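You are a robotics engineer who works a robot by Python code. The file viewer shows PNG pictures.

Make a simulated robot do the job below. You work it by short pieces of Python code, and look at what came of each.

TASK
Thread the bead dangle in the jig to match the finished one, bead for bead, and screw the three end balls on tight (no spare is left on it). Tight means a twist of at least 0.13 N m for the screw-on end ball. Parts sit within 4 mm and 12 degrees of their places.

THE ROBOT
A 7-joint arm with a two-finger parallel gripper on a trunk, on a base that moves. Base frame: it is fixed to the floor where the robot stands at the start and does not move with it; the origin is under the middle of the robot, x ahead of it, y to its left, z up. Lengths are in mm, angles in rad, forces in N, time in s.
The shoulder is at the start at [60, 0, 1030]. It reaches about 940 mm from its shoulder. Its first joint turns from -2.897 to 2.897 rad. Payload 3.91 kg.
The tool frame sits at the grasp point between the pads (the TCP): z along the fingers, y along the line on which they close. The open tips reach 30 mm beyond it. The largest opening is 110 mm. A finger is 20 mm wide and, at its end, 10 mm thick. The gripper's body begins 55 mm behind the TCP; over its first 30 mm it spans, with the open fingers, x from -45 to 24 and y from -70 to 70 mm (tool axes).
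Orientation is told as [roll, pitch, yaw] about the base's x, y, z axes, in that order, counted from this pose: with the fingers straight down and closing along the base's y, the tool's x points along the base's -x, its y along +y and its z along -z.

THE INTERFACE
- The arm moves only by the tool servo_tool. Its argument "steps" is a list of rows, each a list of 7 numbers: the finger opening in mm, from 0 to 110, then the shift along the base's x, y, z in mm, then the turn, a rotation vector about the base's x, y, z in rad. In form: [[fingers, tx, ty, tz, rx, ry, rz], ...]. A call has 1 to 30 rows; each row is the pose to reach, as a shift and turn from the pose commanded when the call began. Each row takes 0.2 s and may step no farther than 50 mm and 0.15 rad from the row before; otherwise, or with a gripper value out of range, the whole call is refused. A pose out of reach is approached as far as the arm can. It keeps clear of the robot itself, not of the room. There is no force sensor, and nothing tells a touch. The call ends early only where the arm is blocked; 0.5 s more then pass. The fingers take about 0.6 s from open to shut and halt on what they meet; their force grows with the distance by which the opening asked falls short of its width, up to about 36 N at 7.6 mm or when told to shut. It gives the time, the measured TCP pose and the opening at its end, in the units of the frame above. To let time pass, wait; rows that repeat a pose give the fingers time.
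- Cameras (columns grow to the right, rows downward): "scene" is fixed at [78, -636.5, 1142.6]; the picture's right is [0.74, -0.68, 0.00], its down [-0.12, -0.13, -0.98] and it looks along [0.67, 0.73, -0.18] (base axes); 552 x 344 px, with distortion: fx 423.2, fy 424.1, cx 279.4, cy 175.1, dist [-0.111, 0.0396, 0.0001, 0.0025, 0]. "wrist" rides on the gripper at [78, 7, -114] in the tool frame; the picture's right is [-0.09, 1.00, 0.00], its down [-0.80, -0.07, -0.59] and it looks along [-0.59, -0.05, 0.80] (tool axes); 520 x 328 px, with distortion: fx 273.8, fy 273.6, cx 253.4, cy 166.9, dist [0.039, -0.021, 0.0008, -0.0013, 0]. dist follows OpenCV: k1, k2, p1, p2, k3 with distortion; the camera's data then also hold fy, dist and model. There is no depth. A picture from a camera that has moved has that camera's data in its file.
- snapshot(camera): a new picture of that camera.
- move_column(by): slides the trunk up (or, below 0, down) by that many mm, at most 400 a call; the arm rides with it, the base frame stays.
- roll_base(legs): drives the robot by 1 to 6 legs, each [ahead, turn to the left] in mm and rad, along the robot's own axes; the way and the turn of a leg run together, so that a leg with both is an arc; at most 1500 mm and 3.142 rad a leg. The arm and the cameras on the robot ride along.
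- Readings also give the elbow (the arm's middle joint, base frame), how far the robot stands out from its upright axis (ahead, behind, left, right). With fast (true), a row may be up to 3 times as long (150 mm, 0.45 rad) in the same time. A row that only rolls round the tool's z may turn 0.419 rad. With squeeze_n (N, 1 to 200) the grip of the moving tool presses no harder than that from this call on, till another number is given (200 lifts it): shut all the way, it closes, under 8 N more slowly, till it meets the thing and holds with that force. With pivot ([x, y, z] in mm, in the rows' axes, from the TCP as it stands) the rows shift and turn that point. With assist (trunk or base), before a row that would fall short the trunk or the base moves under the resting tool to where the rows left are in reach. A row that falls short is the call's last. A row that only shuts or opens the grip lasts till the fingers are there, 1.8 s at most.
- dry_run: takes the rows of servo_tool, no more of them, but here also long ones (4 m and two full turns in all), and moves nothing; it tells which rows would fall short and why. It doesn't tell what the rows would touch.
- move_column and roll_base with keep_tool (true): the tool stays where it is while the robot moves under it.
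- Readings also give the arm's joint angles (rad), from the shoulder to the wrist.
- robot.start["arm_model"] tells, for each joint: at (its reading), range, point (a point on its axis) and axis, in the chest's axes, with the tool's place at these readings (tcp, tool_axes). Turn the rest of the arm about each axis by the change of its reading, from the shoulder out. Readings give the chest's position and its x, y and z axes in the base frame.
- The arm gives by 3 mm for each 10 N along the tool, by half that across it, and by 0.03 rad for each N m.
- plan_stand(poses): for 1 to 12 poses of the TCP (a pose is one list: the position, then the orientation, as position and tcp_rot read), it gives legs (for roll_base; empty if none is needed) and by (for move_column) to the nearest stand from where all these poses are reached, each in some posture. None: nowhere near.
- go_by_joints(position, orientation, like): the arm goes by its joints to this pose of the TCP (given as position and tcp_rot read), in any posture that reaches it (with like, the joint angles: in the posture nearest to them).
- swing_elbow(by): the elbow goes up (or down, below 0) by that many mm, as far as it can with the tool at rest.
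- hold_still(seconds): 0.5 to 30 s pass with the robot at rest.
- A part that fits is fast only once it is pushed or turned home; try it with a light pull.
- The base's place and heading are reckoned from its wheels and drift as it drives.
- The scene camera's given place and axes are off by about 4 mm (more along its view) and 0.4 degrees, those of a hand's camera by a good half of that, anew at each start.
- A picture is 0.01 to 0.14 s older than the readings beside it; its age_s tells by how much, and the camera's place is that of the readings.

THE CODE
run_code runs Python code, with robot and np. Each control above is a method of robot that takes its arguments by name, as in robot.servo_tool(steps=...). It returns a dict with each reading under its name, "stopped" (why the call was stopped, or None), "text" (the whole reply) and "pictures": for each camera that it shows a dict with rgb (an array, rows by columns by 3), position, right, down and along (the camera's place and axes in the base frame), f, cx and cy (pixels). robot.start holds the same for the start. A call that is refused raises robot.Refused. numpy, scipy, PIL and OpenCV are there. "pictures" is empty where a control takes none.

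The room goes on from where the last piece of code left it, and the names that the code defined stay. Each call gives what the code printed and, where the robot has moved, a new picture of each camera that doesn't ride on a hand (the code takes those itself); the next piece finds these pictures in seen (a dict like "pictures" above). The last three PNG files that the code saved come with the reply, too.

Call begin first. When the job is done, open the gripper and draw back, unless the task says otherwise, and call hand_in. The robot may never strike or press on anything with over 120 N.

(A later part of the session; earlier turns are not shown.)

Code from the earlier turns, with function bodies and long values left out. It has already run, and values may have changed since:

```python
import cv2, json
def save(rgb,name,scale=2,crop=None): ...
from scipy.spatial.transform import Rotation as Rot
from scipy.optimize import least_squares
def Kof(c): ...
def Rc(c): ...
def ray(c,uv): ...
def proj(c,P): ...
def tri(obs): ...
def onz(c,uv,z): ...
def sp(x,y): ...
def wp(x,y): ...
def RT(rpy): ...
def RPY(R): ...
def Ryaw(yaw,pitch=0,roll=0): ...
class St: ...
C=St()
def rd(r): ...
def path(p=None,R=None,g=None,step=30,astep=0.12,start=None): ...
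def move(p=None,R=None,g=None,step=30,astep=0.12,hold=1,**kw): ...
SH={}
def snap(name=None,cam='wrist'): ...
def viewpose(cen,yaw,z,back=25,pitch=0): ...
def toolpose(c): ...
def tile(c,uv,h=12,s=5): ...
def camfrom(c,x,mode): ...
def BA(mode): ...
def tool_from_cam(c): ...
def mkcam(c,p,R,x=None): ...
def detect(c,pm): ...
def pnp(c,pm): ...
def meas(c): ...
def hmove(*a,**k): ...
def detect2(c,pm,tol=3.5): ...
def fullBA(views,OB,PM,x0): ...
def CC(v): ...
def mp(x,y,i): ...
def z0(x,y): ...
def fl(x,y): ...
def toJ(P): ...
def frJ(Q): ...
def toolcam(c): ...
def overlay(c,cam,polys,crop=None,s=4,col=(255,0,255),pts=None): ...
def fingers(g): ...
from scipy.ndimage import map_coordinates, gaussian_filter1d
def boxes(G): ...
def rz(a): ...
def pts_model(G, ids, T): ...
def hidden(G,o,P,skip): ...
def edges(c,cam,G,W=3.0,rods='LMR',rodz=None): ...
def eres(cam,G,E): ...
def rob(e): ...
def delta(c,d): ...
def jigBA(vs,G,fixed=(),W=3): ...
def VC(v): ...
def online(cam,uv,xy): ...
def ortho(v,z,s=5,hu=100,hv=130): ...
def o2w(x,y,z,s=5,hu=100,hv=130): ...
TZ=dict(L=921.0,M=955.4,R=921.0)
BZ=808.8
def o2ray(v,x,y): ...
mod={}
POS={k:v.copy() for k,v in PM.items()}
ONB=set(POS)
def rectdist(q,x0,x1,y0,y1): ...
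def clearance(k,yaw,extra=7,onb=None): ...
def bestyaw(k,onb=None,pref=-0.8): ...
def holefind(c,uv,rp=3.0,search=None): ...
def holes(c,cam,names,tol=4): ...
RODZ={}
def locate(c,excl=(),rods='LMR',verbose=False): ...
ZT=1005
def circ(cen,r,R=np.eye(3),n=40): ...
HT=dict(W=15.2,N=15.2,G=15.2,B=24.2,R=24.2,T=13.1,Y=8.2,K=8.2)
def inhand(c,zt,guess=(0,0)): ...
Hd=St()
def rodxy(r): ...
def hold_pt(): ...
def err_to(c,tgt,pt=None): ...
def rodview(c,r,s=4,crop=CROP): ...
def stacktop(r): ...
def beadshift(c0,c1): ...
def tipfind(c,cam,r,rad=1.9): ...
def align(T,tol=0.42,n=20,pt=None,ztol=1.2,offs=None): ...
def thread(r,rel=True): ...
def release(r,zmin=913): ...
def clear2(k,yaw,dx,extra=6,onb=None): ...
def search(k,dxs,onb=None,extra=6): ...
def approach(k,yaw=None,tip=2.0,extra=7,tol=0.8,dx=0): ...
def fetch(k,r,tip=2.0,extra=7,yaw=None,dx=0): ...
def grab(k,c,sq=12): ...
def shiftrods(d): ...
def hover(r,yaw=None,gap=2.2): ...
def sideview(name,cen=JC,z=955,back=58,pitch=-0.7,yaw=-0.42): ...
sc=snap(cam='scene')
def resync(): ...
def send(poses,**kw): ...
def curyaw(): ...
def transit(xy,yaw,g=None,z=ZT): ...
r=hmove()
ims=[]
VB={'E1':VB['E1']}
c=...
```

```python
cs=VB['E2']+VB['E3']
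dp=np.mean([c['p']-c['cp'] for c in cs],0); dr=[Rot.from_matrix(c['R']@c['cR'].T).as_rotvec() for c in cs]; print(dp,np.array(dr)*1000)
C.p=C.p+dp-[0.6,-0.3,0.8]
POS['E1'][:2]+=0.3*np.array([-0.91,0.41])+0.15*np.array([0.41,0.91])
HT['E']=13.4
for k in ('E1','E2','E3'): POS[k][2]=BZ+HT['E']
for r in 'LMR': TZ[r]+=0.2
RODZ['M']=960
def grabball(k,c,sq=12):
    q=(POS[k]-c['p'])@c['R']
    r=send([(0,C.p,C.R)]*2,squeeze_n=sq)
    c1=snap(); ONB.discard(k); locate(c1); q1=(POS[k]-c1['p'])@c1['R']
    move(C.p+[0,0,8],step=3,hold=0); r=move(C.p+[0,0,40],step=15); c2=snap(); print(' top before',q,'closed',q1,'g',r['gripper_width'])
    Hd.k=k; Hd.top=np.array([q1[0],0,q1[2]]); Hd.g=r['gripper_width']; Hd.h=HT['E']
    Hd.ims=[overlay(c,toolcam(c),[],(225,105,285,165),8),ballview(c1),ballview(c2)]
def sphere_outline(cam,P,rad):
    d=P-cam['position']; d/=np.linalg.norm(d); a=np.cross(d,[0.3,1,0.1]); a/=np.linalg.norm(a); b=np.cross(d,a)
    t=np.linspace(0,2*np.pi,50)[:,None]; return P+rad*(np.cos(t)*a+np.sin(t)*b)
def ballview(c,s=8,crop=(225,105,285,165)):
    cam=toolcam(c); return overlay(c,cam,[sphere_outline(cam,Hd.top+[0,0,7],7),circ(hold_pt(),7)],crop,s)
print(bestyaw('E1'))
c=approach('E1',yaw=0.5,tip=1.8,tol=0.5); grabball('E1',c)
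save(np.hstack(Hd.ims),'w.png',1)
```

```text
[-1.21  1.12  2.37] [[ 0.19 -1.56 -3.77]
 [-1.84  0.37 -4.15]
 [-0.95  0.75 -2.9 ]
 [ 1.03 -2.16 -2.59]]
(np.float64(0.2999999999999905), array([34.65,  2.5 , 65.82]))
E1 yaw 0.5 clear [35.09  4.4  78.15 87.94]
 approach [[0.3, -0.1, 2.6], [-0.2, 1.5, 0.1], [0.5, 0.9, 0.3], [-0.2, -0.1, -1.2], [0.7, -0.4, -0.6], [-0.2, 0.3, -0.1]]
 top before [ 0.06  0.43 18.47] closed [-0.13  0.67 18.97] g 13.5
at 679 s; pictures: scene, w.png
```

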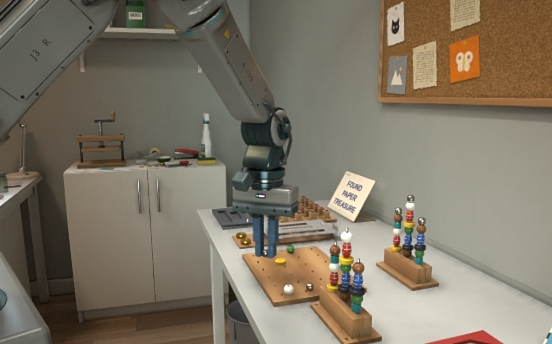

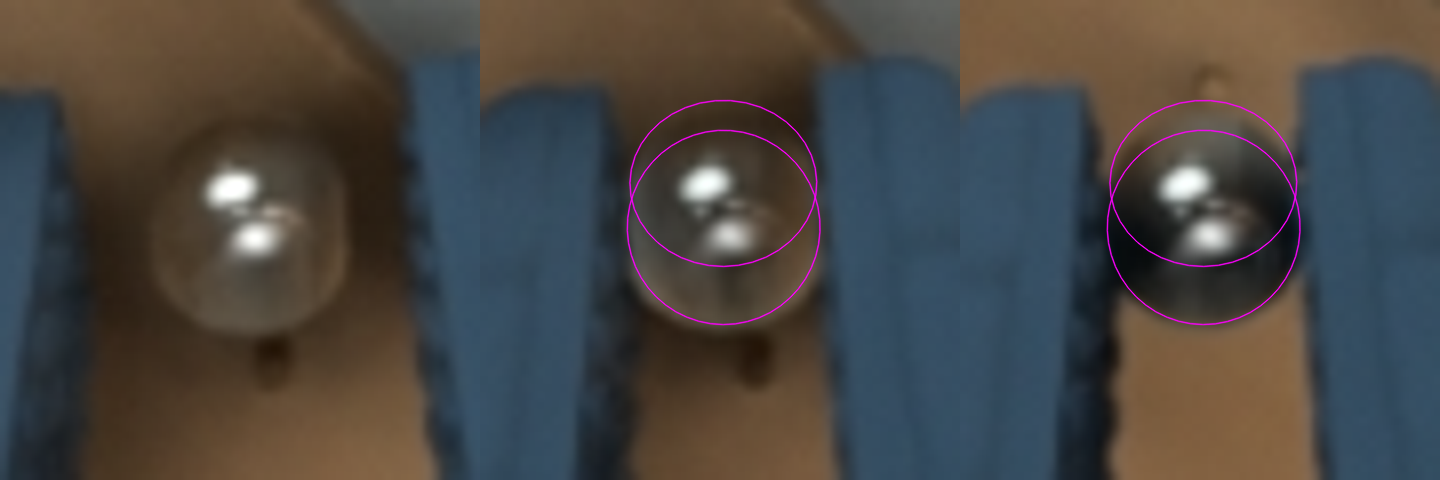

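```python
def tipview(c,r,s=14,h=16):
    uv=proj(c['vc'],np.r_[rodxy(r),TZ[r]-2])[0].round().astype(int)
    return overlay(c,c['vc'],[sphere_outline(c['vc'],np.r_[rodxy(r),TZ[r]-1.9],1.9),circ([*rodxy(r),TZ[r]-6.3],1.9)],(uv[0]-h,uv[1]-h,uv[0]+h,uv[1]+h),s,col=(0,255,0))
def tipcheck(r,yaws,dz=24):
    ims=[]
    for yaw in yaws:
        R=Ryaw(yaw); cmd=np.r_[rodxy(r),TZ[r]+dz]-R@hold_pt()
        transit(cmd[:2],yaw,z=max(ZT,cmd[2])); hmove(cmd,step=15); c=snap(); locate(c,rods='',verbose=True); ims.append(tipview(c,r))
    return ims
ims=tipcheck('M',(-2.0,-0.42,1.15))
save(np.hstack(ims+[]),'w.png',1); save(ballview(snap()),'w2.png',1); print(C.last['text'])
```

```text
locate: edges 76 holes 0 d [ 0.66 -0.29 -0.06 -0.2  -0.41 -0.03] sd [0.2  0.3  0.36] true-cmd [ 0.12 -1.88 -0.72]
  locate: edges 133 holes 0 d [ 0.73 -0.38 -0.25 -0.35 -0.36  0.25] sd [0.17 0.17 0.3 ] true-cmd [ 0.98 -0.99  1.38]
  locate: edges 123 holes 1 d [ 0.61 -0.24  0.14 -0.12 -0.34  0.04] sd [0.17 0.23 0.3 ] true-cmd [ 0.83 -0.78  0.25]
time: 693.5
position: [554.3, -262.3, 1011.8]
tcp_rot: [0.004, 0.0, 1.15]
gripper_width: 13.5
joint angles: [1.033, 0.703, 0.857, 1.492, -0.55, 1.203, -1.241]
elbow: [219.5, -214.2, 1313.9]
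joints allow a turn about the tool's z of: [5.411, -2.094]
trunk travel left (down, up): [-486.0, 124.0]
robot x, y, heading: [-2.0, 0.2, 0.0]
stands out: [615.0, 250.0, 258.0, 358.0]
chest position: [1.4, -0.1, 1041.1]
chest axes: [[1.0, 0.0, -0.0001], [0.0, 1.0, 0.0001], [0.0001, -0.0001, 1.0]]
at 694 s; pictures: scene, w.png, w2.png
```

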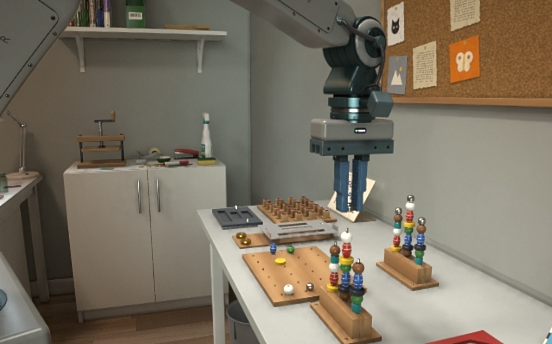

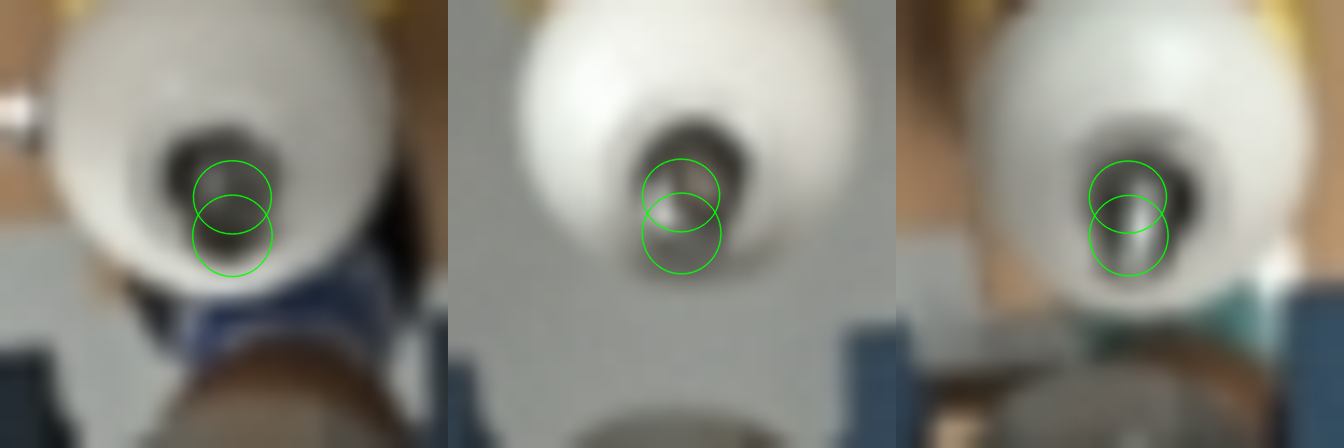

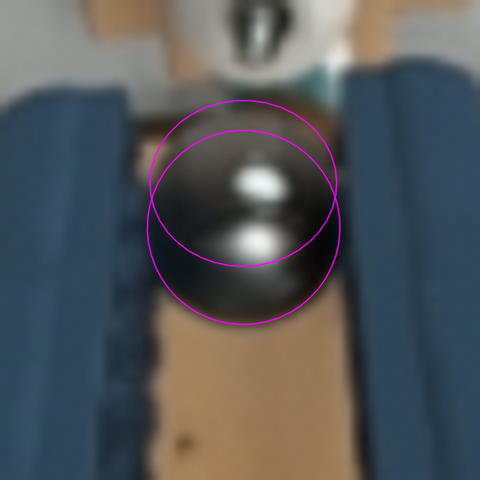

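```python
shiftrods([0.14,0.32])
r_='M'; T=np.r_[rodxy(r_),TZ[r_]+2.0]
hmove(T-C.R@hold_pt()+[-0.7,0.7,-0.5],step=7)
c,e=align(T,tol=0.35)
c0=c; z0c=C.p[2]
ims=[ballview(c)]
for i in range(6):
    hmove(C.p+[0,0,-1.3],step=0.7); c=snap(); e=err_to(c,np.r_[rodxy(r_),TZ[r_]]); print(i,'cmd dz',round(C.p[2]-z0c,2),'err/depth',e,'true-cmd',c['p']-C.p,'shift',beadshift(c0,c),C.last['gripper_width'])
    if c['p'][2]-C.p[2]>3.2: break
ims.append(ballview(c)); save(np.hstack(ims),'w.png',1)
```

```text
align [0.63, 1.25, 0.3] final [-0.13 -0.28  0.06] cmd-mean [ 0.04  0.09 -0.02]
0 cmd dz -1.3 err/depth [ 0.04  0.29 -0.77] true-cmd [ 1.89 -1.4   0.28] shift (array([0., 0.]), 1.0) 13.5
1 cmd dz -2.6 err/depth [ 1.21 -0.07  0.87] true-cmd [ 0.71 -1.03 -0.06] shift (array([0., 0.]), 1.0) 13.5
2 cmd dz -3.9 err/depth [0.83 0.31 1.82] true-cmd [ 1.13 -1.41  0.29] shift (array([0., 0.]), 1.0) 13.5
3 cmd dz -5.2 err/depth [0.94 0.27 1.78] true-cmd [ 0.99 -1.36  1.62] shift (array([0., 0.]), 1.0) 13.5
4 cmd dz -6.5 err/depth [ 1.18 -0.21  1.82] true-cmd [ 0.72 -0.92  2.88] shift (array([0., 0.]), 1.0) 13.5
5 cmd dz -7.8 err/depth [ 0.88 -0.8   2.39] true-cmd [ 0.99 -0.32  3.62] shift (array([0., 0.]), 1.0) 13.5
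at 702 s; pictures: scene, w.png
```

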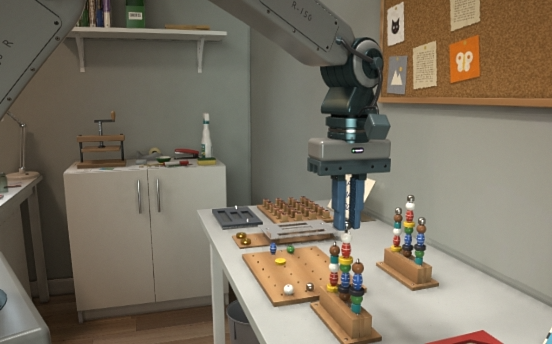

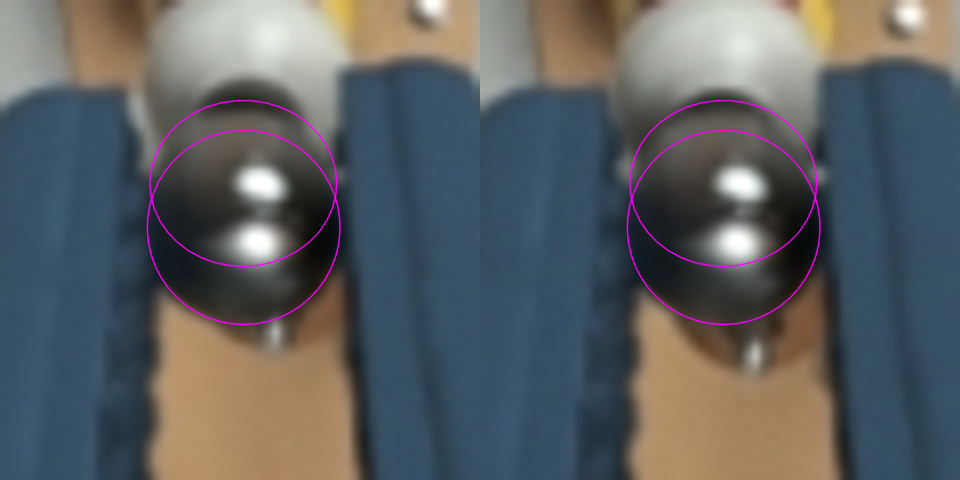

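```python
SL=[]
def Ry(y): return Ryaw(y)
def ballpose(r,yaw,z,off):
    R=Ry(yaw); P=np.r_[rodxy(r)+off,0]-R@np.r_[hold_pt()[:2],0]; P[2]=z; return P,R
def yawlag(c): return Rot.from_matrix(c['R']@C.R.T).as_rotvec()[2]*1000
def look(r,tag=''):
    c=snap(); e=err_to(c,np.r_[rodxy(r),TZ[r]],hold_pt()); tc=c['p']-C.p
    print(f'{tag} yaw {Hd.yaw:.2f} turned {Hd.turned:.2f} lat {e[:2]} depth {e[2]:.2f} true-cmd {tc} lag {yawlag(c):.1f} g {C.last["gripper_width"]} n {len(c["E"][0])}')
    SL.append((r,Hd.turned,e.copy(),tc.copy(),yawlag(c))); return c,e
def turn(r,dyaw,nseg,push=1.5,pitch=0.0,zoff=0.4,astep=0.14):
    c=Hd.c
    for i in range(nseg):
        d=dyaw/nseg; n=int(np.ceil(abs(d)/astep))
        z0=C.p[2]; z1=c['p'][2]-zoff-push+pitch*d/(2*np.pi)
        ps=[]
        for k in range(1,n+1):
            P,R=ballpose(r,Hd.yaw+d*k/n,z0+(z1-z0)*k/n,Hd.off); ps.append((C.g,P,R))
        send(ps+[ps[-1]]); Hd.yaw+=d; Hd.turned-=d
        c,e=look(r); Hd.off=Hd.off+0.4*e[:2]; Hd.c=c
    return c
Hd.yaw=1.15; Hd.turned=0; Hd.off=(C.p+C.R@hold_pt())[:2]-rodxy('M')+[0.8,-0.2]
P,R=ballpose('M',1.15,C.p[2]+1.5,Hd.off); hmove(P,R); Hd.c,e=look('M')
c=turn('M',-3.14,4,pitch=0.7)
save(np.hstack([ballview(c)]),'w.png',1)
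```

```text
yaw 1.15 turned 0.00 lat [ 0.15 -0.75] depth 2.54 true-cmd [ 0.97 -0.16  1.97] lag -1.1 g 13.5 n 119
 yaw 0.36 turned 0.79 lat [ 0.01 -0.28] depth 2.76 true-cmd [ 1.01 -0.67  1.76] lag -3.9 g 13.5 n 151
 yaw -0.42 turned 1.57 lat [ 0.5  -0.18] depth 3.05 true-cmd [ 0.39 -0.53  1.7 ] lag -7.3 g 13.5 n 133
 yaw -1.21 turned 2.35 lat [-0.79  0.5 ] depth 3.83 true-cmd [ 1.68 -1.3   1.21] lag -2.7 g 13.5 n 91
 yaw -1.99 turned 3.14 lat [-0.2   0.37] depth 4.18 true-cmd [ 1.21 -1.13  1.64] lag -6.4 g 13.5 n 73
at 709 s; pictures: scene, w.png
```

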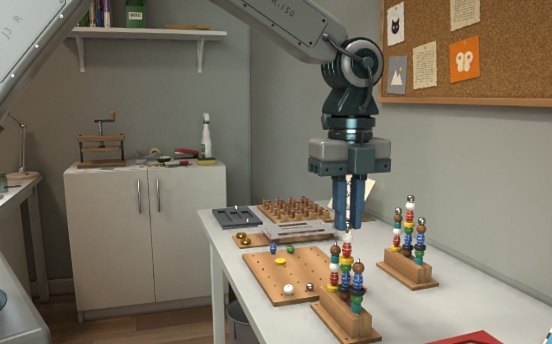

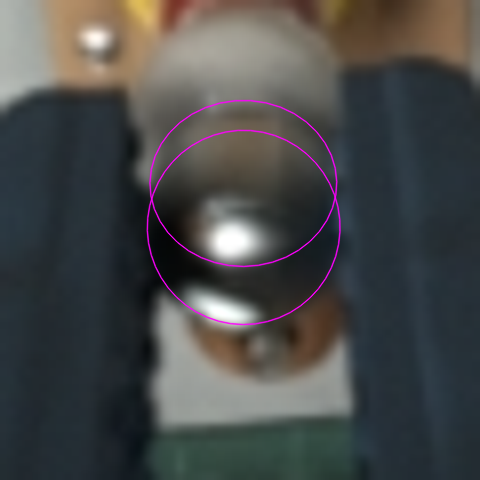

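```python
def worldball(c,r,depth,s=8,h=26):
    P=np.r_[rodxy(r),TZ[r]-depth+HT['E']-7]; uv=proj(c['vc'],P)[0].round().astype(int)
    return overlay(c,c['vc'],[sphere_outline(c['vc'],P,7)],(uv[0]-h,uv[1]-h-4,uv[0]+h,uv[1]+h+4),s)
def letgo(r,lift=15,g=21):
    # ease off the push, open, rise
    hmove(C.p+[0,0,1.2]); move(g=g,hold=2); hmove(C.p+[0,0,lift],step=8)
def regrip(r,yaw,depth,sq=12,tipabove=1.2,g=21):
    Hd.top=np.array([0,0,30+tipabove-HT['E']]); Hd.h=HT['E']
    n=int(np.ceil(abs(yaw-Hd.yaw)/0.3)); ps=[(g,)+ballpose(r,Hd.yaw+(yaw-Hd.yaw)*k/n,C.p[2],Hd.off) for k in range(1,n+1)]
    if n: send(ps+[ps[-1]])
    Hd.yaw=yaw
    T=np.r_[rodxy(r),TZ[r]-depth]
    P,R=ballpose(r,yaw,T[2]-hold_pt()[2]-0.5,Hd.off); hmove(P,R,step=6)
    c,e=align(T,tol=0.45,ztol=0.9,n=12); Hd.off=Hd.mean[:2]-rodxy(r); Hd.pre=c
    send([(0,C.p,C.R)]*2,squeeze_n=sq); c=snap(); locate(c); q=(T-c['p'])@c['R']; print(' ball bottom in hand',q,'g',C.last['gripper_width'])
    Hd.top=np.array([q[0],0,q[2]-HT['E']]); Hd.c=c
    return c
letgo('M'); c=snap(); locate(c); ims=[worldball(c,'M',4.1)]
c=regrip('M',1.15,4.1); ims+=[worldball(Hd.pre,'M',4.1)]
c=turn('M',-3.14,4,pitch=1.5); ims.append(ballview(c))
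save(np.hstack(ims),'w.png',1)
```

```text
align [0.3, 0.95, 1.29, 1.05, 0.27] final [-0.21  0.17  0.14] cmd-mean [-0.32 -0.26  0.17]
 ball bottom in hand [-0.15  0.44 31.36] g 13.4
 yaw 0.36 turned 3.93 lat [-0.18  0.34] depth 3.81 true-cmd [ 1.61 -0.4   2.38] lag -4.0 g 13.4 n 150
 yaw -0.42 turned 4.71 lat [0.52 0.39] depth 4.26 true-cmd [ 0.85 -0.55  1.63] lag -5.1 g 13.4 n 137
 yaw -1.21 turned 5.50 lat [ 0.16 -0.51] depth 4.12 true-cmd [0.99 0.15 2.23] lag -4.0 g 13.4 n 95
 yaw -1.99 turned 6.28 lat [0.7  0.75] depth 4.65 true-cmd [ 0.5  -0.83  1.56] lag -4.2 g 13.4 n 70
at 728 s; pictures: scene, w.png
```

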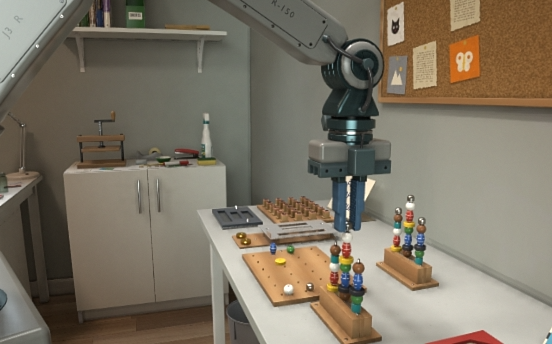

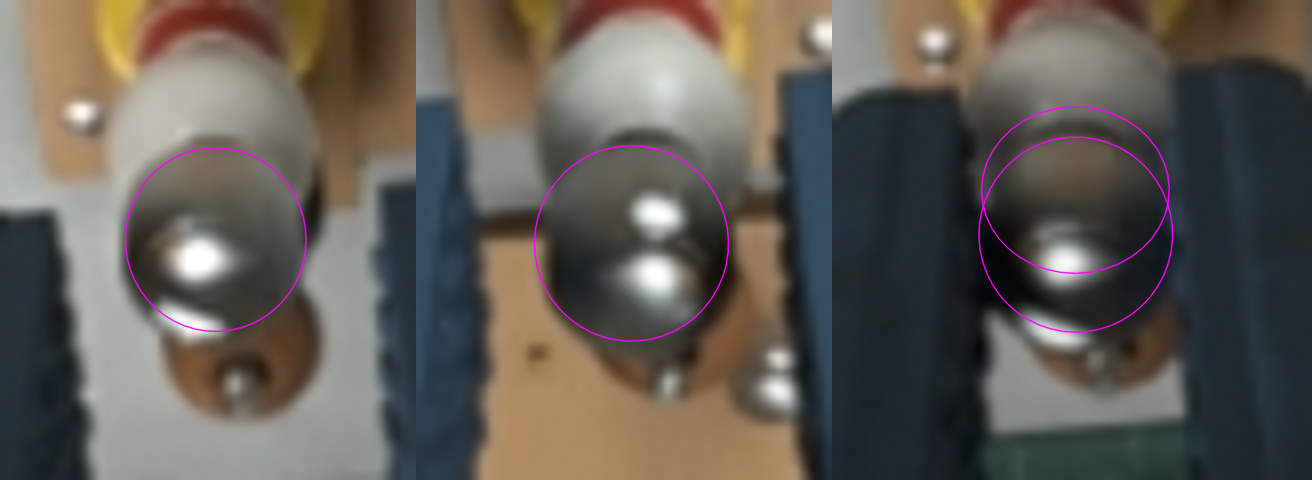

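```python
_send=send
def send(poses,**kw):
    r=None; ch=[]; acc=0; Rp=C.R
    for ps in poses:
        a=np.linalg.norm(Rot.from_matrix(ps[2]@Rp.T).as_rotvec()); Rp=ps[2]
        if acc+a>2.7 and ch: r=_send(ch,**kw); ch=[]; acc=0
        ch.append(ps); acc+=a
    return _send(ch,**kw)
def unwind(to=-0.42,z=1020):
    if C.p[2]<z-1: move([C.p[0],C.p[1],z],hold=0,step=20)
    n=int(np.ceil(abs(to-Hd.yaw)/0.14))
    if n: send([(C.g,C.p.copy(),Ry(Hd.yaw+(to-Hd.yaw)*k/n)) for k in range(1,n+1)])
    Hd.yaw=to
def domefit(c,cam,xy,z0,rad=7.0):
    im=c['rgb'].astype(float); P=np.r_[xy,z0-rad]; uv=proj(cam,P)[0]; dep=(P-cam['position'])@cam['along']; rp=rad*cam['f']/dep
    ax=proj(cam,P+[0,0,5])[0]-uv; ax/=np.linalg.norm(ax); nx=np.array([-ax[1],ax[0]]); cen=uv.copy()
    for it in range(3):
        pts=[];ns=[]
        for a in np.linspace(-1.6,1.6,41):
            d=np.cos(a)*ax+np.sin(a)*nx; ss=np.arange(rp+5,rp-3,-0.1); q=cen+ss[:,None]*d
            pr=map_coordinates(im.mean(2),[q[:,1],q[:,0]],order=1); bg=pr[:10].mean(); df=bg-pr; m=df[10:].max()
            if m<18 or np.abs(df[:12]).max()>0.4*m: continue
            j=np.argmax(df>0.5*m); pts.append(q[j]); ns.append(d)
        if len(pts)<10: return None
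        pts=np.array(pts);ns=np.array(ns)
        o=least_squares(lambda x:np.r_[((pts-x[:2])*ns).sum(1)-x[2],(x[2]-rp)*3],np.r_[cen,rp],loss='cauchy',f_scale=0.3); cen=o.x[:2]
    Q=online(cam,cen,xy); return Q[2]+o.x[2]/rp*rad,Q[:2]-xy,o.x[2]/rp*rad,len(pts)
def sidemeasure(name,rods='M',z=960):
    unwind(); c=sideview(name,z=z); ims=[]
    for r in rods:
        f=domefit(c,c['vc'],rodxy(r),TZ[r]+8); print(' side',r,'top above tip',None if f is None else (round(f[0]-TZ[r],2),f[1],round(f[2],2),f[3]))
        uv=proj(c['vc'],np.r_[rodxy(r),TZ[r]-4])[0].round().astype(int)
        ims.append(overlay(c,c['vc'],[],(uv[0]-18,uv[1]-26,uv[0]+18,uv[1]+24),10)[::-1,::-1])
    return ims
letgo('M'); ims=sidemeasure('v2')
c=SH['v1']
for r in 'LMR':
    print('model',r,domefit(c,c['vc'],mod[r][0][:2],TZ[r]+7),TZ[r])
uv=proj(c['vc'],np.r_[mod['M'][0][:2],TZ['M']-4])[0].round().astype(int)
MODV=overlay(c,c['vc'],[],(uv[0]-18,uv[1]-26,uv[0]+18,uv[1]+24),10)[::-1,::-1]
save(np.hstack(ims+[MODV]),'w.png',1)
```

```text
locate: edges 89 holes 0 d [-0.32 -0.57 -0.35 -0.18  0.24 -0.19] sd [0.26 0.17 0.2 ] true-cmd [0.28 0.76 0.87]
 side M top above tip (np.float64(10.72), array([0.06, 0.13]), np.float64(7.02), 41)
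model L (np.float64(931.0182840756044), array([0.02, 0.08]), np.float64(7.278048083835337), 41) 921.2
model M (np.float64(965.3170475999192), array([-0.06, -0.13]), np.float64(7.022618572500901), 41) 955.6
model R (np.float64(931.301779228374), array([-0.46, -0.62]), np.float64(7.24591767925577), 41) 921.2
at 740 s; pictures: scene, w.png
```

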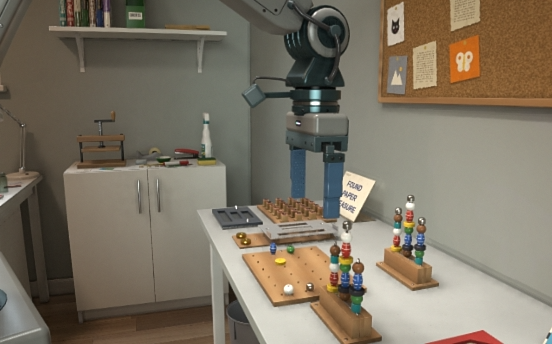

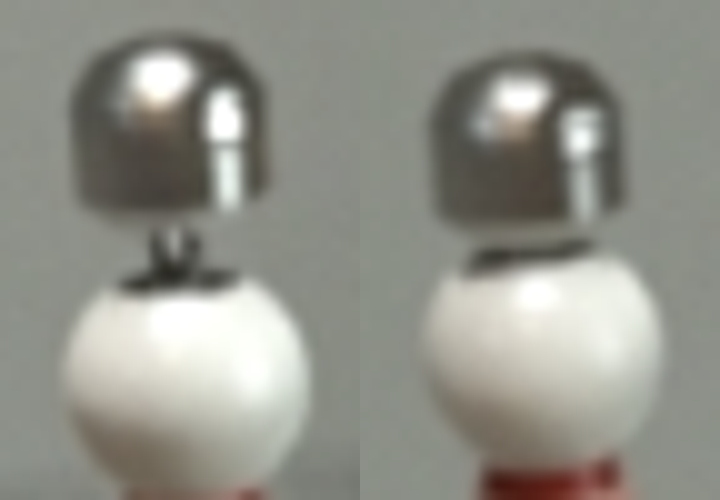

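```python
HT['E']=14.0
def goover(r,yaw,g=21,dz=14):
    # open hand above the ball
    Hd.top=np.array([0,0,31.2-HT['E']]); Hd.h=HT['E']
    P,R=ballpose(r,Hd.yaw,1020,Hd.off); move(P,R,g=g,hold=0)
    n=int(np.ceil(abs(yaw-Hd.yaw)/0.3))
    if n: send([(g,)+ballpose(r,Hd.yaw+(yaw-Hd.yaw)*k/n,1020,Hd.off) for k in range(1,n+1)])
    Hd.yaw=yaw
    P,R=ballpose(r,yaw,TZ[r]+dz+30,Hd.off); hmove(P,R,step=15)
Y0,DY=1.93,-4.71
goover('M',Y0); dep=3.3
for sk in range(2):
    regrip('M',Y0,dep); c=turn('M',DY,5,pitch=1.0,push=1.2); dep+=0.7; letgo('M')
print(C.last['text'])
ims=sidemeasure('v3'); save(np.hstack(ims+[MODV]),'w.png',1)
```

```text
align [0.55, 1.66, 0.52, 0.93, 0.69, 0.5] final [0.48 0.11 0.65] cmd-mean [ 0.07  0.08 -0.04]
 ball bottom in hand [ 0.1  -0.71 30.03] g 13.4
 yaw 0.99 turned 7.22 lat [ 0.67 -0.15] depth 3.22 true-cmd [ 0.44 -0.51  1.83] lag 0.0 g 13.4 n 113
 yaw 0.05 turned 8.16 lat [-0.37 -0.06] depth 3.29 true-cmd [ 1.12 -0.46  1.68] lag -2.3 g 13.4 n 164
 yaw -0.90 turned 9.11 lat [0.21 0.77] depth 3.38 true-cmd [ 0.85 -1.31  1.66] lag -3.8 g 13.4 n 107
 yaw -1.84 turned 10.05 lat [-0.77  0.18] depth 3.50 true-cmd [ 1.55 -1.07  1.62] lag -2.7 g 13.4 n 69
 yaw -2.78 turned 10.99 lat [ 0.54 -0.92] depth 3.76 true-cmd [0.67 0.22 1.5 ] lag -4.8 g 13.4 n 82
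  align [0.95, 1.18, 0.17, 0.71, 0.55, 0.23] final [ 0.23 -0.01 -0.42] cmd-mean [-0.05  0.2   0.46]
 ball bottom in hand [-0.04 -0.12 31.5 ] g 13.3
 yaw 0.99 turned 11.93 lat [-0.73  0.27] depth 3.34 true-cmd [ 0.58 -1.01  2.41] lag -3.1 g 13.3 n 111
 yaw 0.05 turned 12.87 lat [-1.   -0.28] depth 4.02 true-cmd [ 1.22 -0.46  1.07] lag -6.2 g 13.3 n 150
 yaw -0.90 turned 13.82 lat [-0.41 -0.15] depth 4.04 true-cmd [ 0.8  -0.58  1.73] lag -4.7 g 13.3 n 105
 yaw -1.84 turned 14.76 lat [-0.17 -0.87] depth 3.30 true-cmd [0.78 0.22 2.49] lag 0.5 g 13.3 n 70
 yaw -2.78 turned 15.70 lat [-0.42  0.56] depth 4.66 true-cmd [ 1.26 -0.85  0.39] lag -5.8 g 13.3 n 74
time: 789.4
position: [553.8, -263.2, 998.8]
tcp_rot: [0.0, -0.001, -2.784]
gripper_width: 21.4
joint angles: [0.417, 0.565, -0.103, 1.517, 0.061, 1.063, 2.25]
elbow: [271.7, -100.1, 1341.8]
joints allow a turn about the tool's z of: [1.396, -5.934]
trunk travel left (down, up): [-486.0, 124.0]
robot x, y, heading: [-2.0, 0.2, 0.0]
stands out: [654.0, 250.0, 258.0, 323.0]
chest position: [0.3, 1.4, 1040.3]
chest axes: [[1.0, 0.0, -0.0001], [0.0, 1.0, 0.0001], [0.0001, -0.0001, 1.0]]
  locate: edges 89 holes 0 d [-0.12  0.02 -0.42  0.06  0.18  0.02] sd [0.26 0.17 0.21] true-cmd [-0.13 -0.96  3.93]
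 side M top above tip (np.float64(9.6), array([0.22, 0.46]), np.float64(7.02), 41)
at 800 s; pictures: scene, w.png
```

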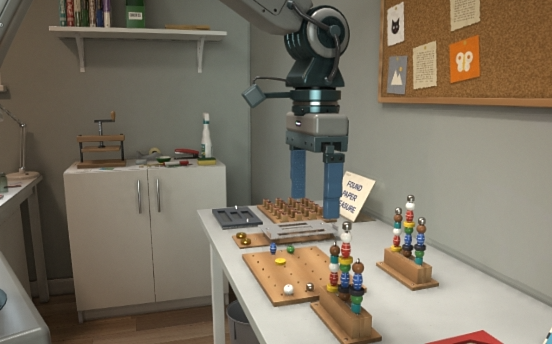

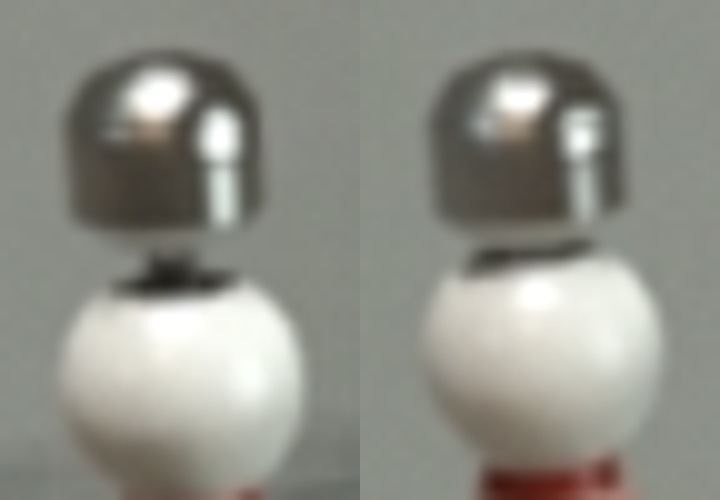

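```python
goover('M',Y0); dep=4.4
for sk in range(2):
    regrip('M',Y0,dep); c=turn('M',DY,5,pitch=0.7,push=1.0); dep+=0.52; letgo('M')
ims=sidemeasure('v4'); save(np.hstack(ims+[MODV]),'w.png',1)
```

```text
align [0.83, 1.8, 0.24] final [ 0.18 -0.15 -0.36] cmd-mean [-0.06  0.05  0.12]
 ball bottom in hand [-0.01 -0.02 31.47] g 13.4
 yaw 0.99 turned 16.64 lat [-2.06  0.22] depth 4.73 true-cmd [ 1.28 -1.24  1.17] lag -6.7 g 13.4 n 111
 yaw 0.05 turned 17.58 lat [-0.9  -0.28] depth 4.72 true-cmd [ 0.91 -0.81  1.52] lag -4.0 g 13.4 n 166
 yaw -0.90 turned 18.53 lat [-0.57 -0.52] depth 4.92 true-cmd [ 1.01 -0.41  1.3 ] lag 1.9 g 13.4 n 106
 yaw -1.84 turned 19.47 lat [-0.21 -0.02] depth 4.41 true-cmd [ 0.86 -0.89  2.02] lag 0.3 g 13.4 n 69
 yaw -2.78 turned 20.41 lat [ 0.22 -0.33] depth 4.82 true-cmd [ 0.5  -0.48  1.1 ] lag -1.7 g 13.4 n 84
  align [1.36, 2.38, 0.49, 0.64, 0.66, 1.25, 0.6, 0.6, 1.31, 1.44, 1.33, 0.91] final [-0.38 -0.82  0.54] cmd-mean [-0.66  0.18  0.08]
 ball bottom in hand [ 0.41  0.68 30.54] g 13.3
 yaw 0.99 turned 21.35 lat [-0.16 -0.52] depth 4.30 true-cmd [0.9  0.16 2.12] lag -4.6 g 13.3 n 111
 yaw 0.05 turned 22.29 lat [-0.27 -0.12] depth 4.75 true-cmd [ 1.1  -0.    1.05] lag 0.3 g 13.3 n 164
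 yaw -0.90 turned 23.24 lat [-0.65  0.19] depth 5.34 true-cmd [ 1.53 -0.28  0.92] lag -2.6 g 13.3 n 105
 yaw -1.84 turned 24.18 lat [0.23 0.07] depth 4.48 true-cmd [ 0.78 -0.26  2.36] lag -7.0 g 13.3 n 71
 yaw -2.78 turned 25.12 lat [ 0.74 -0.22] depth 5.43 true-cmd [ 0.38 -0.15  0.56] lag 2.9 g 13.5 n 87
  locate: edges 89 holes 0 d [ 0.04  0.27 -0.27  0.13  0.1   0.13] sd [0.24 0.17 0.2 ] true-cmd [0.55 1.09 1.85]
 side M top above tip (np.float64(8.59), array([0.17, 0.34]), np.float64(7.03), 41)
at 863 s; pictures: scene, w.png
```

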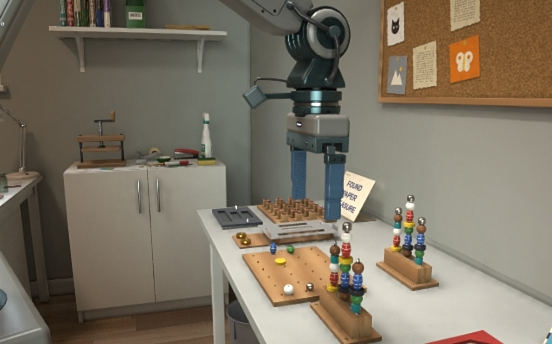

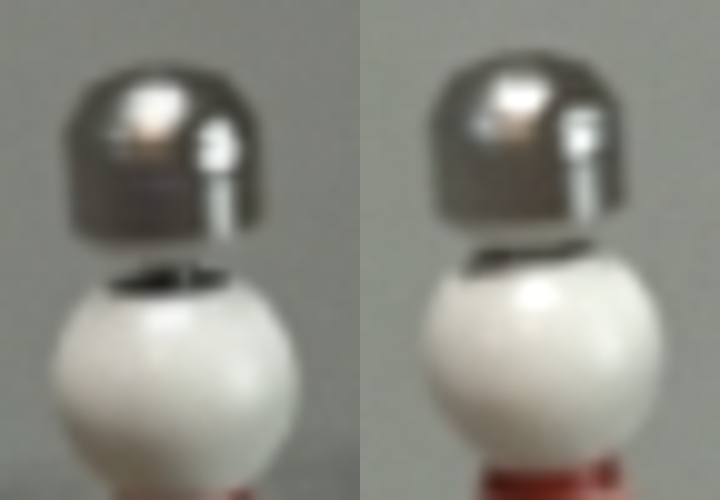

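```python
free=[s[4] for s in SL[1:-1]]; print('free lag',np.mean(free),np.std(free))
goover('M',Y0); dep=5.4
regrip('M',Y0,dep); n0=len(SL); c=turn('M',DY,12,pitch=0.5,push=0.8); print('mean lag',np.mean([s[4] for s in SL[n0:]])); letgo('M')
ims=sidemeasure('v5'); save(np.hstack(ims+[MODV]),'w.png',1)
```

```text
free lag -3.5059916081960947 2.4234915572349136
  align [0.41, 0.52, 0.71, 0.78, 0.67, 0.77, 0.55] final [ 0.51  0.2  -0.81] cmd-mean [-0.07 -0.03  0.12]
 ball bottom in hand [-0.14 -0.29 31.8 ] g 13.6
 yaw 1.54 turned 25.51 lat [-0.01  0.42] depth 5.79 true-cmd [ 0.25 -1.07  0.84] lag 4.6 g 13.1 n 102
 yaw 1.14 turned 25.90 lat [-0.3  0.3] depth 4.91 true-cmd [ 0.54 -1.09  2.11] lag 1.0 g 13.7 n 114
 yaw 0.75 turned 26.30 lat [-0.83  0.28] depth 5.18 true-cmd [ 1.26 -1.22  0.96] lag 1.5 g 13.2 n 117
 yaw 0.36 turned 26.69 lat [ 0.2  -0.16] depth 5.93 true-cmd [ 0.52 -0.91  0.48] lag -2.2 g 13.7 n 152
 yaw -0.03 turned 27.08 lat [ 0.34 -0.47] depth 6.47 true-cmd [ 0.33 -0.55  0.69] lag -2.4 g 13.0 n 158
 yaw -0.43 turned 27.47 lat [-1.    0.25] depth 6.81 true-cmd [ 1.5  -1.16  0.9 ] lag 0.1 g 13.8 n 133
 yaw -0.82 turned 27.87 lat [-0.72 -0.38] depth 6.64 true-cmd [ 1.58 -0.59  1.4 ] lag 2.8 g 13.5 n 112
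 yaw -1.21 turned 28.26 lat [-1.33 -0.18] depth 6.05 true-cmd [ 2.55 -0.63  1.82] lag 1.7 g 13.5 n 91
 yaw -1.60 turned 28.65 lat [-0.52 -0.93] depth 5.47 true-cmd [2.29 0.17 1.81] lag -4.3 g 13.3 n 75
 yaw -2.00 turned 29.04 lat [ 1.93 -0.49] depth 5.31 true-cmd [-0.06  0.12  1.39] lag -4.3 g 13.6 n 71
 yaw -2.39 turned 29.44 lat [ 0.64 -0.33] depth 6.34 true-cmd [0.48 0.12 0.2 ] lag 2.0 g 13.1 n 70
 yaw -2.78 turned 29.83 lat [-0.13  1.25] depth 5.88 true-cmd [ 0.97 -1.4   1.7 ] lag 3.5 g 13.5 n 83
mean lag 0.32229066259109823
  locate: edges 90 holes 0 d [ 0.29  0.17  0.45 -0.14  0.03  0.28] sd [0.26 0.17 0.2 ] true-cmd [-0.59 -1.69 -2.17]
 side M top above tip (np.float64(8.38), array([0.01, 0.03]), np.float64(7.02), 41)
at 904 s; pictures: scene, w.png
```

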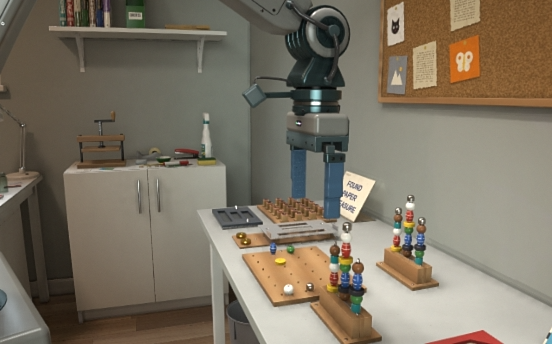

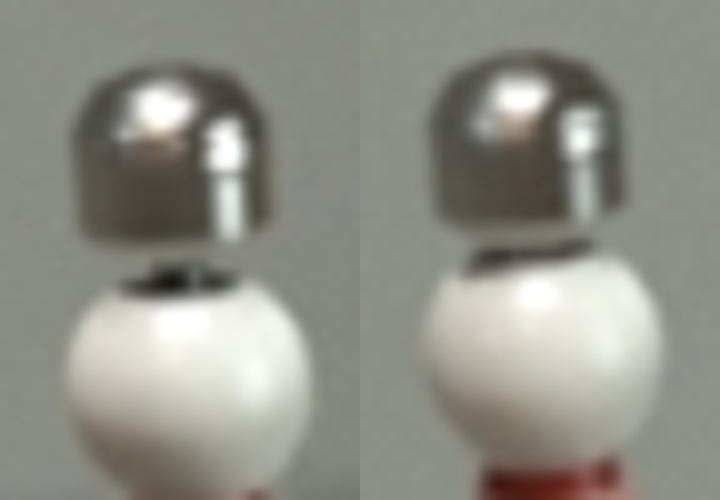

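```python
def tighten(r,dep,sq=22,y0=1.15,dy=-3.14,nseg=14):
    c=regrip(r,y0,dep,sq=sq,tipabove=1.0); z=Hd.mean[2]-0.5; n0=len(SL); c0=c
    for i in range(nseg):
        d=dy/nseg; ps=[(0,)+ballpose(r,Hd.yaw+d*k/2,z,Hd.off) for k in (1,2)]
        send(ps); Hd.yaw+=d; Hd.turned-=d
        c=snap(); e=err_to(c,np.r_[rodxy(r),TZ[r]]); SL.append((r,Hd.turned,e.copy(),c['p']-C.p,yawlag(c),C.last['gripper_width'])); Hd.off=Hd.off+0.15*e[:2]
    L=np.array([s[4] for s in SL[n0:]]); print(' lags',L.round(1),'mean',L[1:].mean().round(2),'+-',(L[1:].std()/np.sqrt(len(L)-1)).round(2))
    print(' lat',np.array([np.hypot(*s[2][:2]) for s in SL[n0:]]).round(1),'depth',np.array([s[2][2] for s in SL[n0:]]).round(1),'g',[s[5] for s in SL[n0:]])
    move(g=21,hold=2); hmove(C.p+[0,0,15],step=8)
    return L
def freelag(r,y0=1.15,dy=-3.14,nseg=14):
    z=C.p[2]; n=int(np.ceil(abs(y0-Hd.yaw)/0.3))
    if n: send([(21,)+ballpose(r,Hd.yaw+(y0-Hd.yaw)*k/n,z,Hd.off) for k in range(1,n+1)])
    Hd.yaw=y0; L=[]
    for i in range(nseg):
        d=dy/nseg; send([(21,)+ballpose(r,Hd.yaw+d*k/2,z,Hd.off) for k in (1,2)]); Hd.yaw+=d
        c=snap(); locate(c); L.append(yawlag(c))
    L=np.array(L); print(' free lags',L.round(1),'mean',L[1:].mean().round(2),'+-',(L[1:].std()/np.sqrt(len(L)-1)).round(2)); return L
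goover('M',1.15)
Lf=freelag('M')
Lt=tighten('M',5.5)
print('torque',(Lt[1:].mean()-Lf[1:].mean())/30)
ims=sidemeasure('v6'); save(np.hstack(ims+[MODV]),'w.png',1)
```

```text
free lags [-3.9  2.2 -4.8 -2.8 -0.3 -1.3 -2.9 -7.  -3.3 -4.8 -3.9 -4.5 -2.7 -1. ] mean -2.86 +- 0.62
  align [1.08, 0.68, 0.54, 0.56, 0.59, 0.94, 0.34, 0.34, 0.35, 1.19, 1.25, 0.1] final [ 0.05 -0.09  0.56] cmd-mean [ 0.12 -0.3  -0.59]
 ball bottom in hand [ 0.03  0.1  30.25] g 13.1
 lags [ 2.3  2.6  4.1  3.2  2.1  2.5 -1.5 -2.   2.1  6.2 -1.7  4.9  1.9  2.3] mean 2.05 +- 0.67
 lat [0.8 0.3 1.5 0.7 0.5 0.5 0.4 0.5 0.5 0.3 0.3 0.2 0.5 0.4] depth [5.4 5.1 4.9 4.9 5.6 5.1 5.  5.2 5.1 5.2 5.5 5.2 5.5 6.1] g [13.2, 13.1, 13.2, 13.4, 13.3, 12.8, 13.3, 13.2, 13.0, 13.0, 13.2, 13.2, 12.8, 13.2]
torque 0.16369614312643704
  locate: edges 92 holes 0 d [ 0.04  0.4  -0.14  0.21  0.05  0.15] sd [0.25 0.17 0.2 ] true-cmd [0.08 2.21 0.22]
 side M top above tip (np.float64(8.45), array([0.16, 0.33]), np.float64(7.02), 41)
at 959 s; pictures: scene, w.png
```

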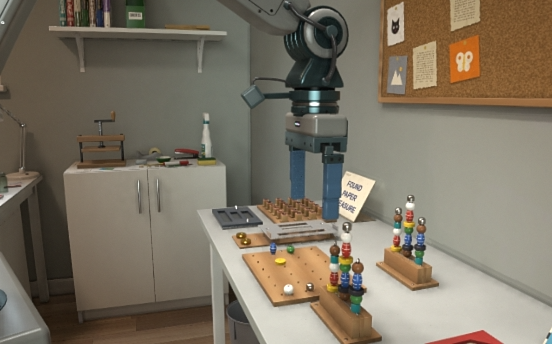

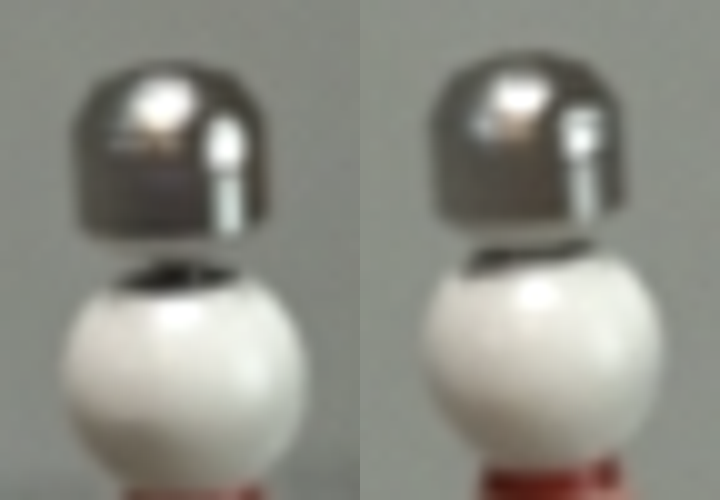

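```python
goover('M',1.15)
Lt=tighten('M',5.5,sq=32,nseg=18)
Lf2=freelag('M',nseg=18)
F0=np.mean(np.r_[Lf[1:],Lf2[1:]]); print('torque',(Lt[1:].mean()-F0)/30)
ims=sidemeasure('v7'); save(np.hstack(ims+[MODV]),'w.png',1)
save(SH['v7']['rgb'][::-1,::-1],'w2.png',5,(170,120,370,328))
```

```text
align [1.9, 1.59, 1.55, 1.57, 0.65, 0.75, 1.2, 0.52, 0.72, 0.59, 0.56, 0.48] final [-0.26 -0.41  0.08] cmd-mean [ 0.31 -0.2  -0.09]
 ball bottom in hand [ 0.47  0.14 30.89] g 12.9
 lags [ 3.5  4.8  1.2  8.   7.2  3.4  6.   6.4  3.3 -0.5  0.5  1.8  0.9  5.6  0.1 -0.9  3.   3.2] mean 3.17 +- 0.66
 lat [0.2 0.6 0.8 0.4 0.4 0.2 0.4 0.5 0.1 0.4 0.9 0.3 0.6 0.8 1.4 0.3 1.6 0.8] depth [5.4 5.6 5.7 5.5 5.7 5.8 5.9 5.8 5.9 5.8 6.  6.  6.1 5.7 6.7 6.  5.9 5.4] g [13.1, 12.9, 12.8, 12.8, 12.9, 12.9, 13.0, 13.0, 13.1, 13.0, 12.8, 12.6, 12.7, 13.0, 13.0, 12.8, 12.8, 12.9]
 free lags [ 3.3 -2.8  3.4 -1.8  0.7  1.   0.5  0.9 -2.8 -0.2  1.3  2.2  0.9  1.7  0.8  2.7  2.3  2.1] mean 0.76 +- 0.42
torque 0.1327126425517823
  locate: edges 89 holes 0 d [-0.1  -0.45  0.23 -0.08 -0.09 -0.1 ] sd [0.26 0.17 0.2 ] true-cmd [ 0.02 -0.34  1.29]
 side M top above tip (np.float64(8.49), array([0.18, 0.37]), np.float64(7.05), 41)
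at 1017 s; pictures: scene, w.png, w2.png
```

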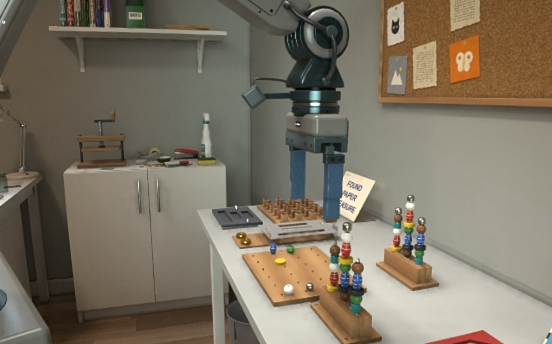

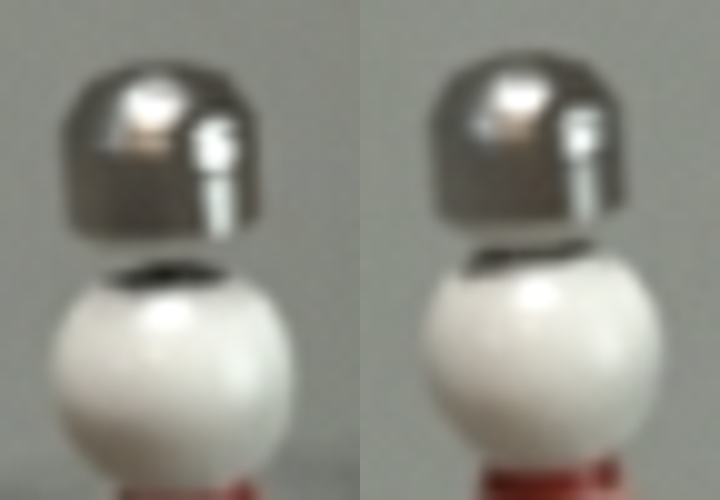

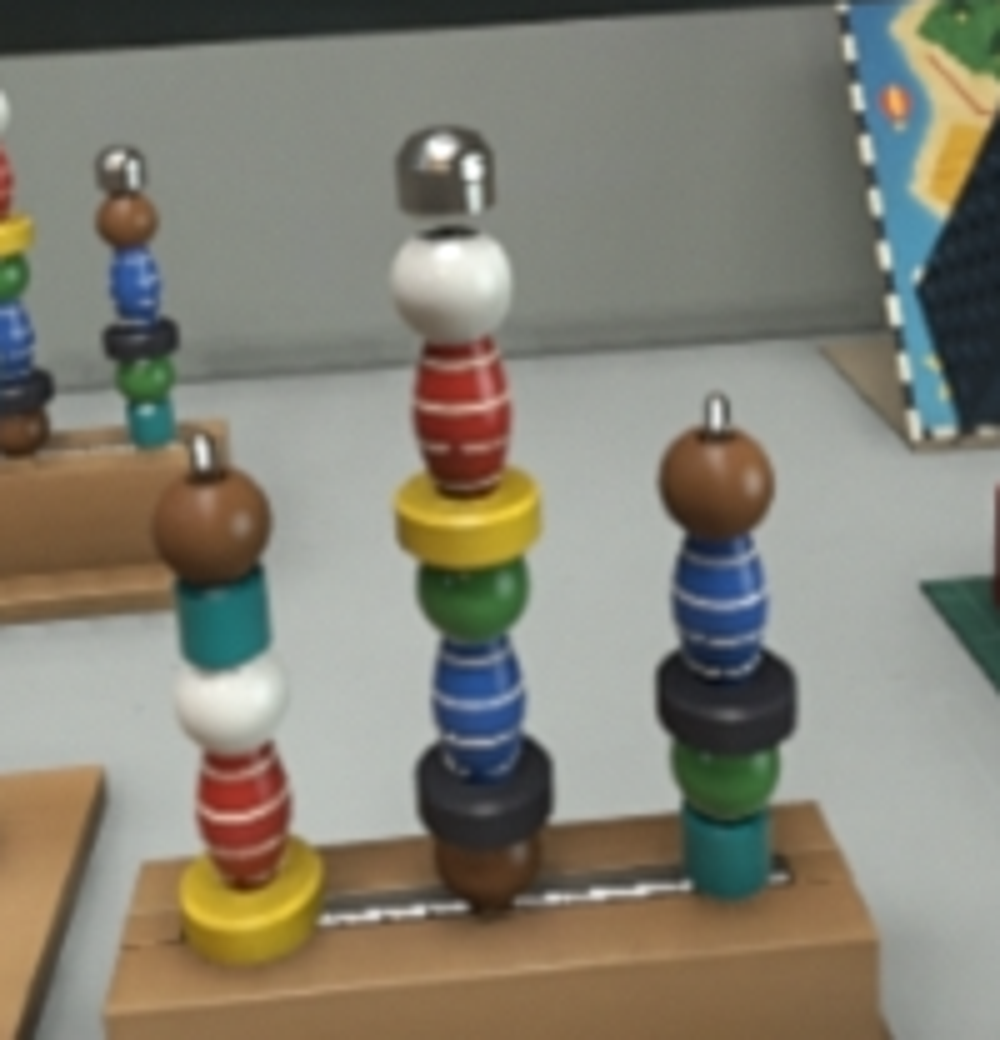

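```python
def springback(r,sq,dy=-0.3,rows=3):
    z=C.p[2]
    send([(0,C.p,C.R)]*2,squeeze_n=sq)
    send([(0,)+ballpose(r,Hd.yaw+dy*k/rows,z,Hd.off) for k in range(1,rows+1)]); Hd.yaw+=dy; Hd.turned-=dy
    g=C.last['gripper_width']; q0=np.array(C.last['joint angles'])
    a=snap(); locate(a)
    send([(19.5,C.p,C.R)]*2); q1=np.array(C.last['joint angles'])
    b=snap(); locate(b)
    # precise relative turn from the same edge points
    d=rel_yaw(a,b)
    print(f' sq {sq} yaw {Hd.yaw:.2f} g {g} lag {yawlag(a):.1f} -> {yawlag(b):.1f}  spring {d:.2f} mrad = {d/30:.3f} Nm; dq',((q1-q0)*1000).round(0),'dp',b['p']-a['p'])
    return d
def rel_yaw(a,b):
    ga=cv2.cvtColor(a['rgb'].astype(np.uint8),cv2.COLOR_RGB2GRAY); gb=cv2.cvtColor(b['rgb'].astype(np.uint8),cv2.COLOR_RGB2GRAY)
    m=np.zeros_like(ga); m[6:175,6:-6]=255; m[60:,195:320]=0
    p=cv2.goodFeaturesToTrack(ga,150,0.01,6,mask=m); q,st,er=cv2.calcOpticalFlowPyrLK(ga,gb,p,None,winSize=(15,15),maxLevel=1,criteria=(3,50,0.001))
    p=p[st[:,0]>0,0];q=q[st[:,0]>0,0]; P=np.array([onz(a['vc'],u,808) for u in p])
    def f(x):
        cam=mkcam(a,a['p']+x[:3],Rot.from_rotvec(x[3:]/1000).as_matrix()@a['R']); return np.r_[rob((proj(cam,P)-q).ravel()/0.1),x[3:5]/1.5]
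    o=least_squares(f,np.r_[b['p']-a['p'],Rot.from_matrix(b['R']@a['R'].T).as_rotvec()*1000]); return -o.x[5]
def settle(r,yaw,dep):
    Hd.top=np.array([0,0,31.0-HT['E']]); T=np.r_[rodxy(r),TZ[r]-dep]
    P,R=ballpose(r,yaw,T[2]-hold_pt()[2]-0.5,Hd.off); hmove(P,R,step=6)
    c,e=align(T,tol=0.45,ztol=0.9,n=12); Hd.off=Hd.mean[:2]-rodxy(r)
goover('M',1.15); settle('M',1.15,5.5)
for sq in (12,12,12,22,22,22,22,32,32,32,32): springback('M',sq,-0.25)
move(g=22); hmove(C.p+[0,0,15],step=8)
```

```text
align [0.51, 2.53, 0.75, 0.54, 1.74, 0.44] final [-0.44 -0.03 -0.39] cmd-mean [-0.11 -0.45  0.24]
 sq 12 yaw 0.90 g 13.7 lag -1.9 -> -1.9  spring -2.83 mrad = -0.094 Nm; dq [0. 0. 0. 0. 0. 0. 0.] dp [ 0.1   0.07 -0.1 ]
 sq 12 yaw 0.65 g 13.4 lag 0.4 -> 0.5  spring -0.09 mrad = -0.003 Nm; dq [ 0.  0.  0. -2.  0.  2. -2.] dp [ 0.17 -0.07 -0.14]
 sq 12 yaw 0.40 g 13.6 lag 7.2 -> 4.3  spring 3.29 mrad = 0.110 Nm; dq [-2.  2.  0. -2.  0.  0.  2.] dp [0.34 0.01 0.05]
 sq 22 yaw 0.15 g 13.3 lag 3.5 -> 3.1  spring 0.73 mrad = 0.024 Nm; dq [0. 0. 0. 0. 0. 0. 0.] dp [ 0.23 -0.22  0.1 ]
 sq 22 yaw -0.10 g 12.9 lag 7.5 -> 5.6  spring 1.60 mrad = 0.053 Nm; dq [-2.  1.  0.  0.  0.  1.  0.] dp [ 0.07  0.   -0.02]
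 sq 22 yaw -0.35 g 13.1 lag 9.2 -> -2.6  spring 13.14 mrad = 0.438 Nm; dq [-2.  0. -1. -1.  0.  0. 10.] dp [-0.08 -0.4  -0.14]
 sq 22 yaw -0.60 g 13.5 lag 4.2 -> 3.5  spring -0.55 mrad = -0.018 Nm; dq [ 0.  0.  0. -1.  0.  2.  0.] dp [ 0.2  -0.11  0.49]
 sq 32 yaw -0.85 g 12.9 lag 3.8 -> 3.7  spring 0.87 mrad = 0.029 Nm; dq [ 0.  0.  0.  1.  0. -1.  0.] dp [ 0.03  0.01 -0.52]
 sq 32 yaw -1.10 g 12.7 lag 7.6 -> 4.9  spring 2.82 mrad = 0.094 Nm; dq [-3.  0. -1.  2. -1. -1.  5.] dp [ 0.7   0.5  -1.22]
 sq 32 yaw -1.35 g 13.3 lag 11.8 -> 6.8  spring 4.41 mrad = 0.147 Nm; dq [-2.  2.  0. -2.  0.  3.  3.] dp [ 0.34 -0.13  0.49]
 sq 32 yaw -1.60 g 13.0 lag 4.6 -> 4.6  spring 0.50 mrad = 0.017 Nm; dq [2. 2. 0. 0. 0. 0. 0.] dp [ 0.26 -0.22 -0.1 ]
at 1061 s; pictures: scene
```

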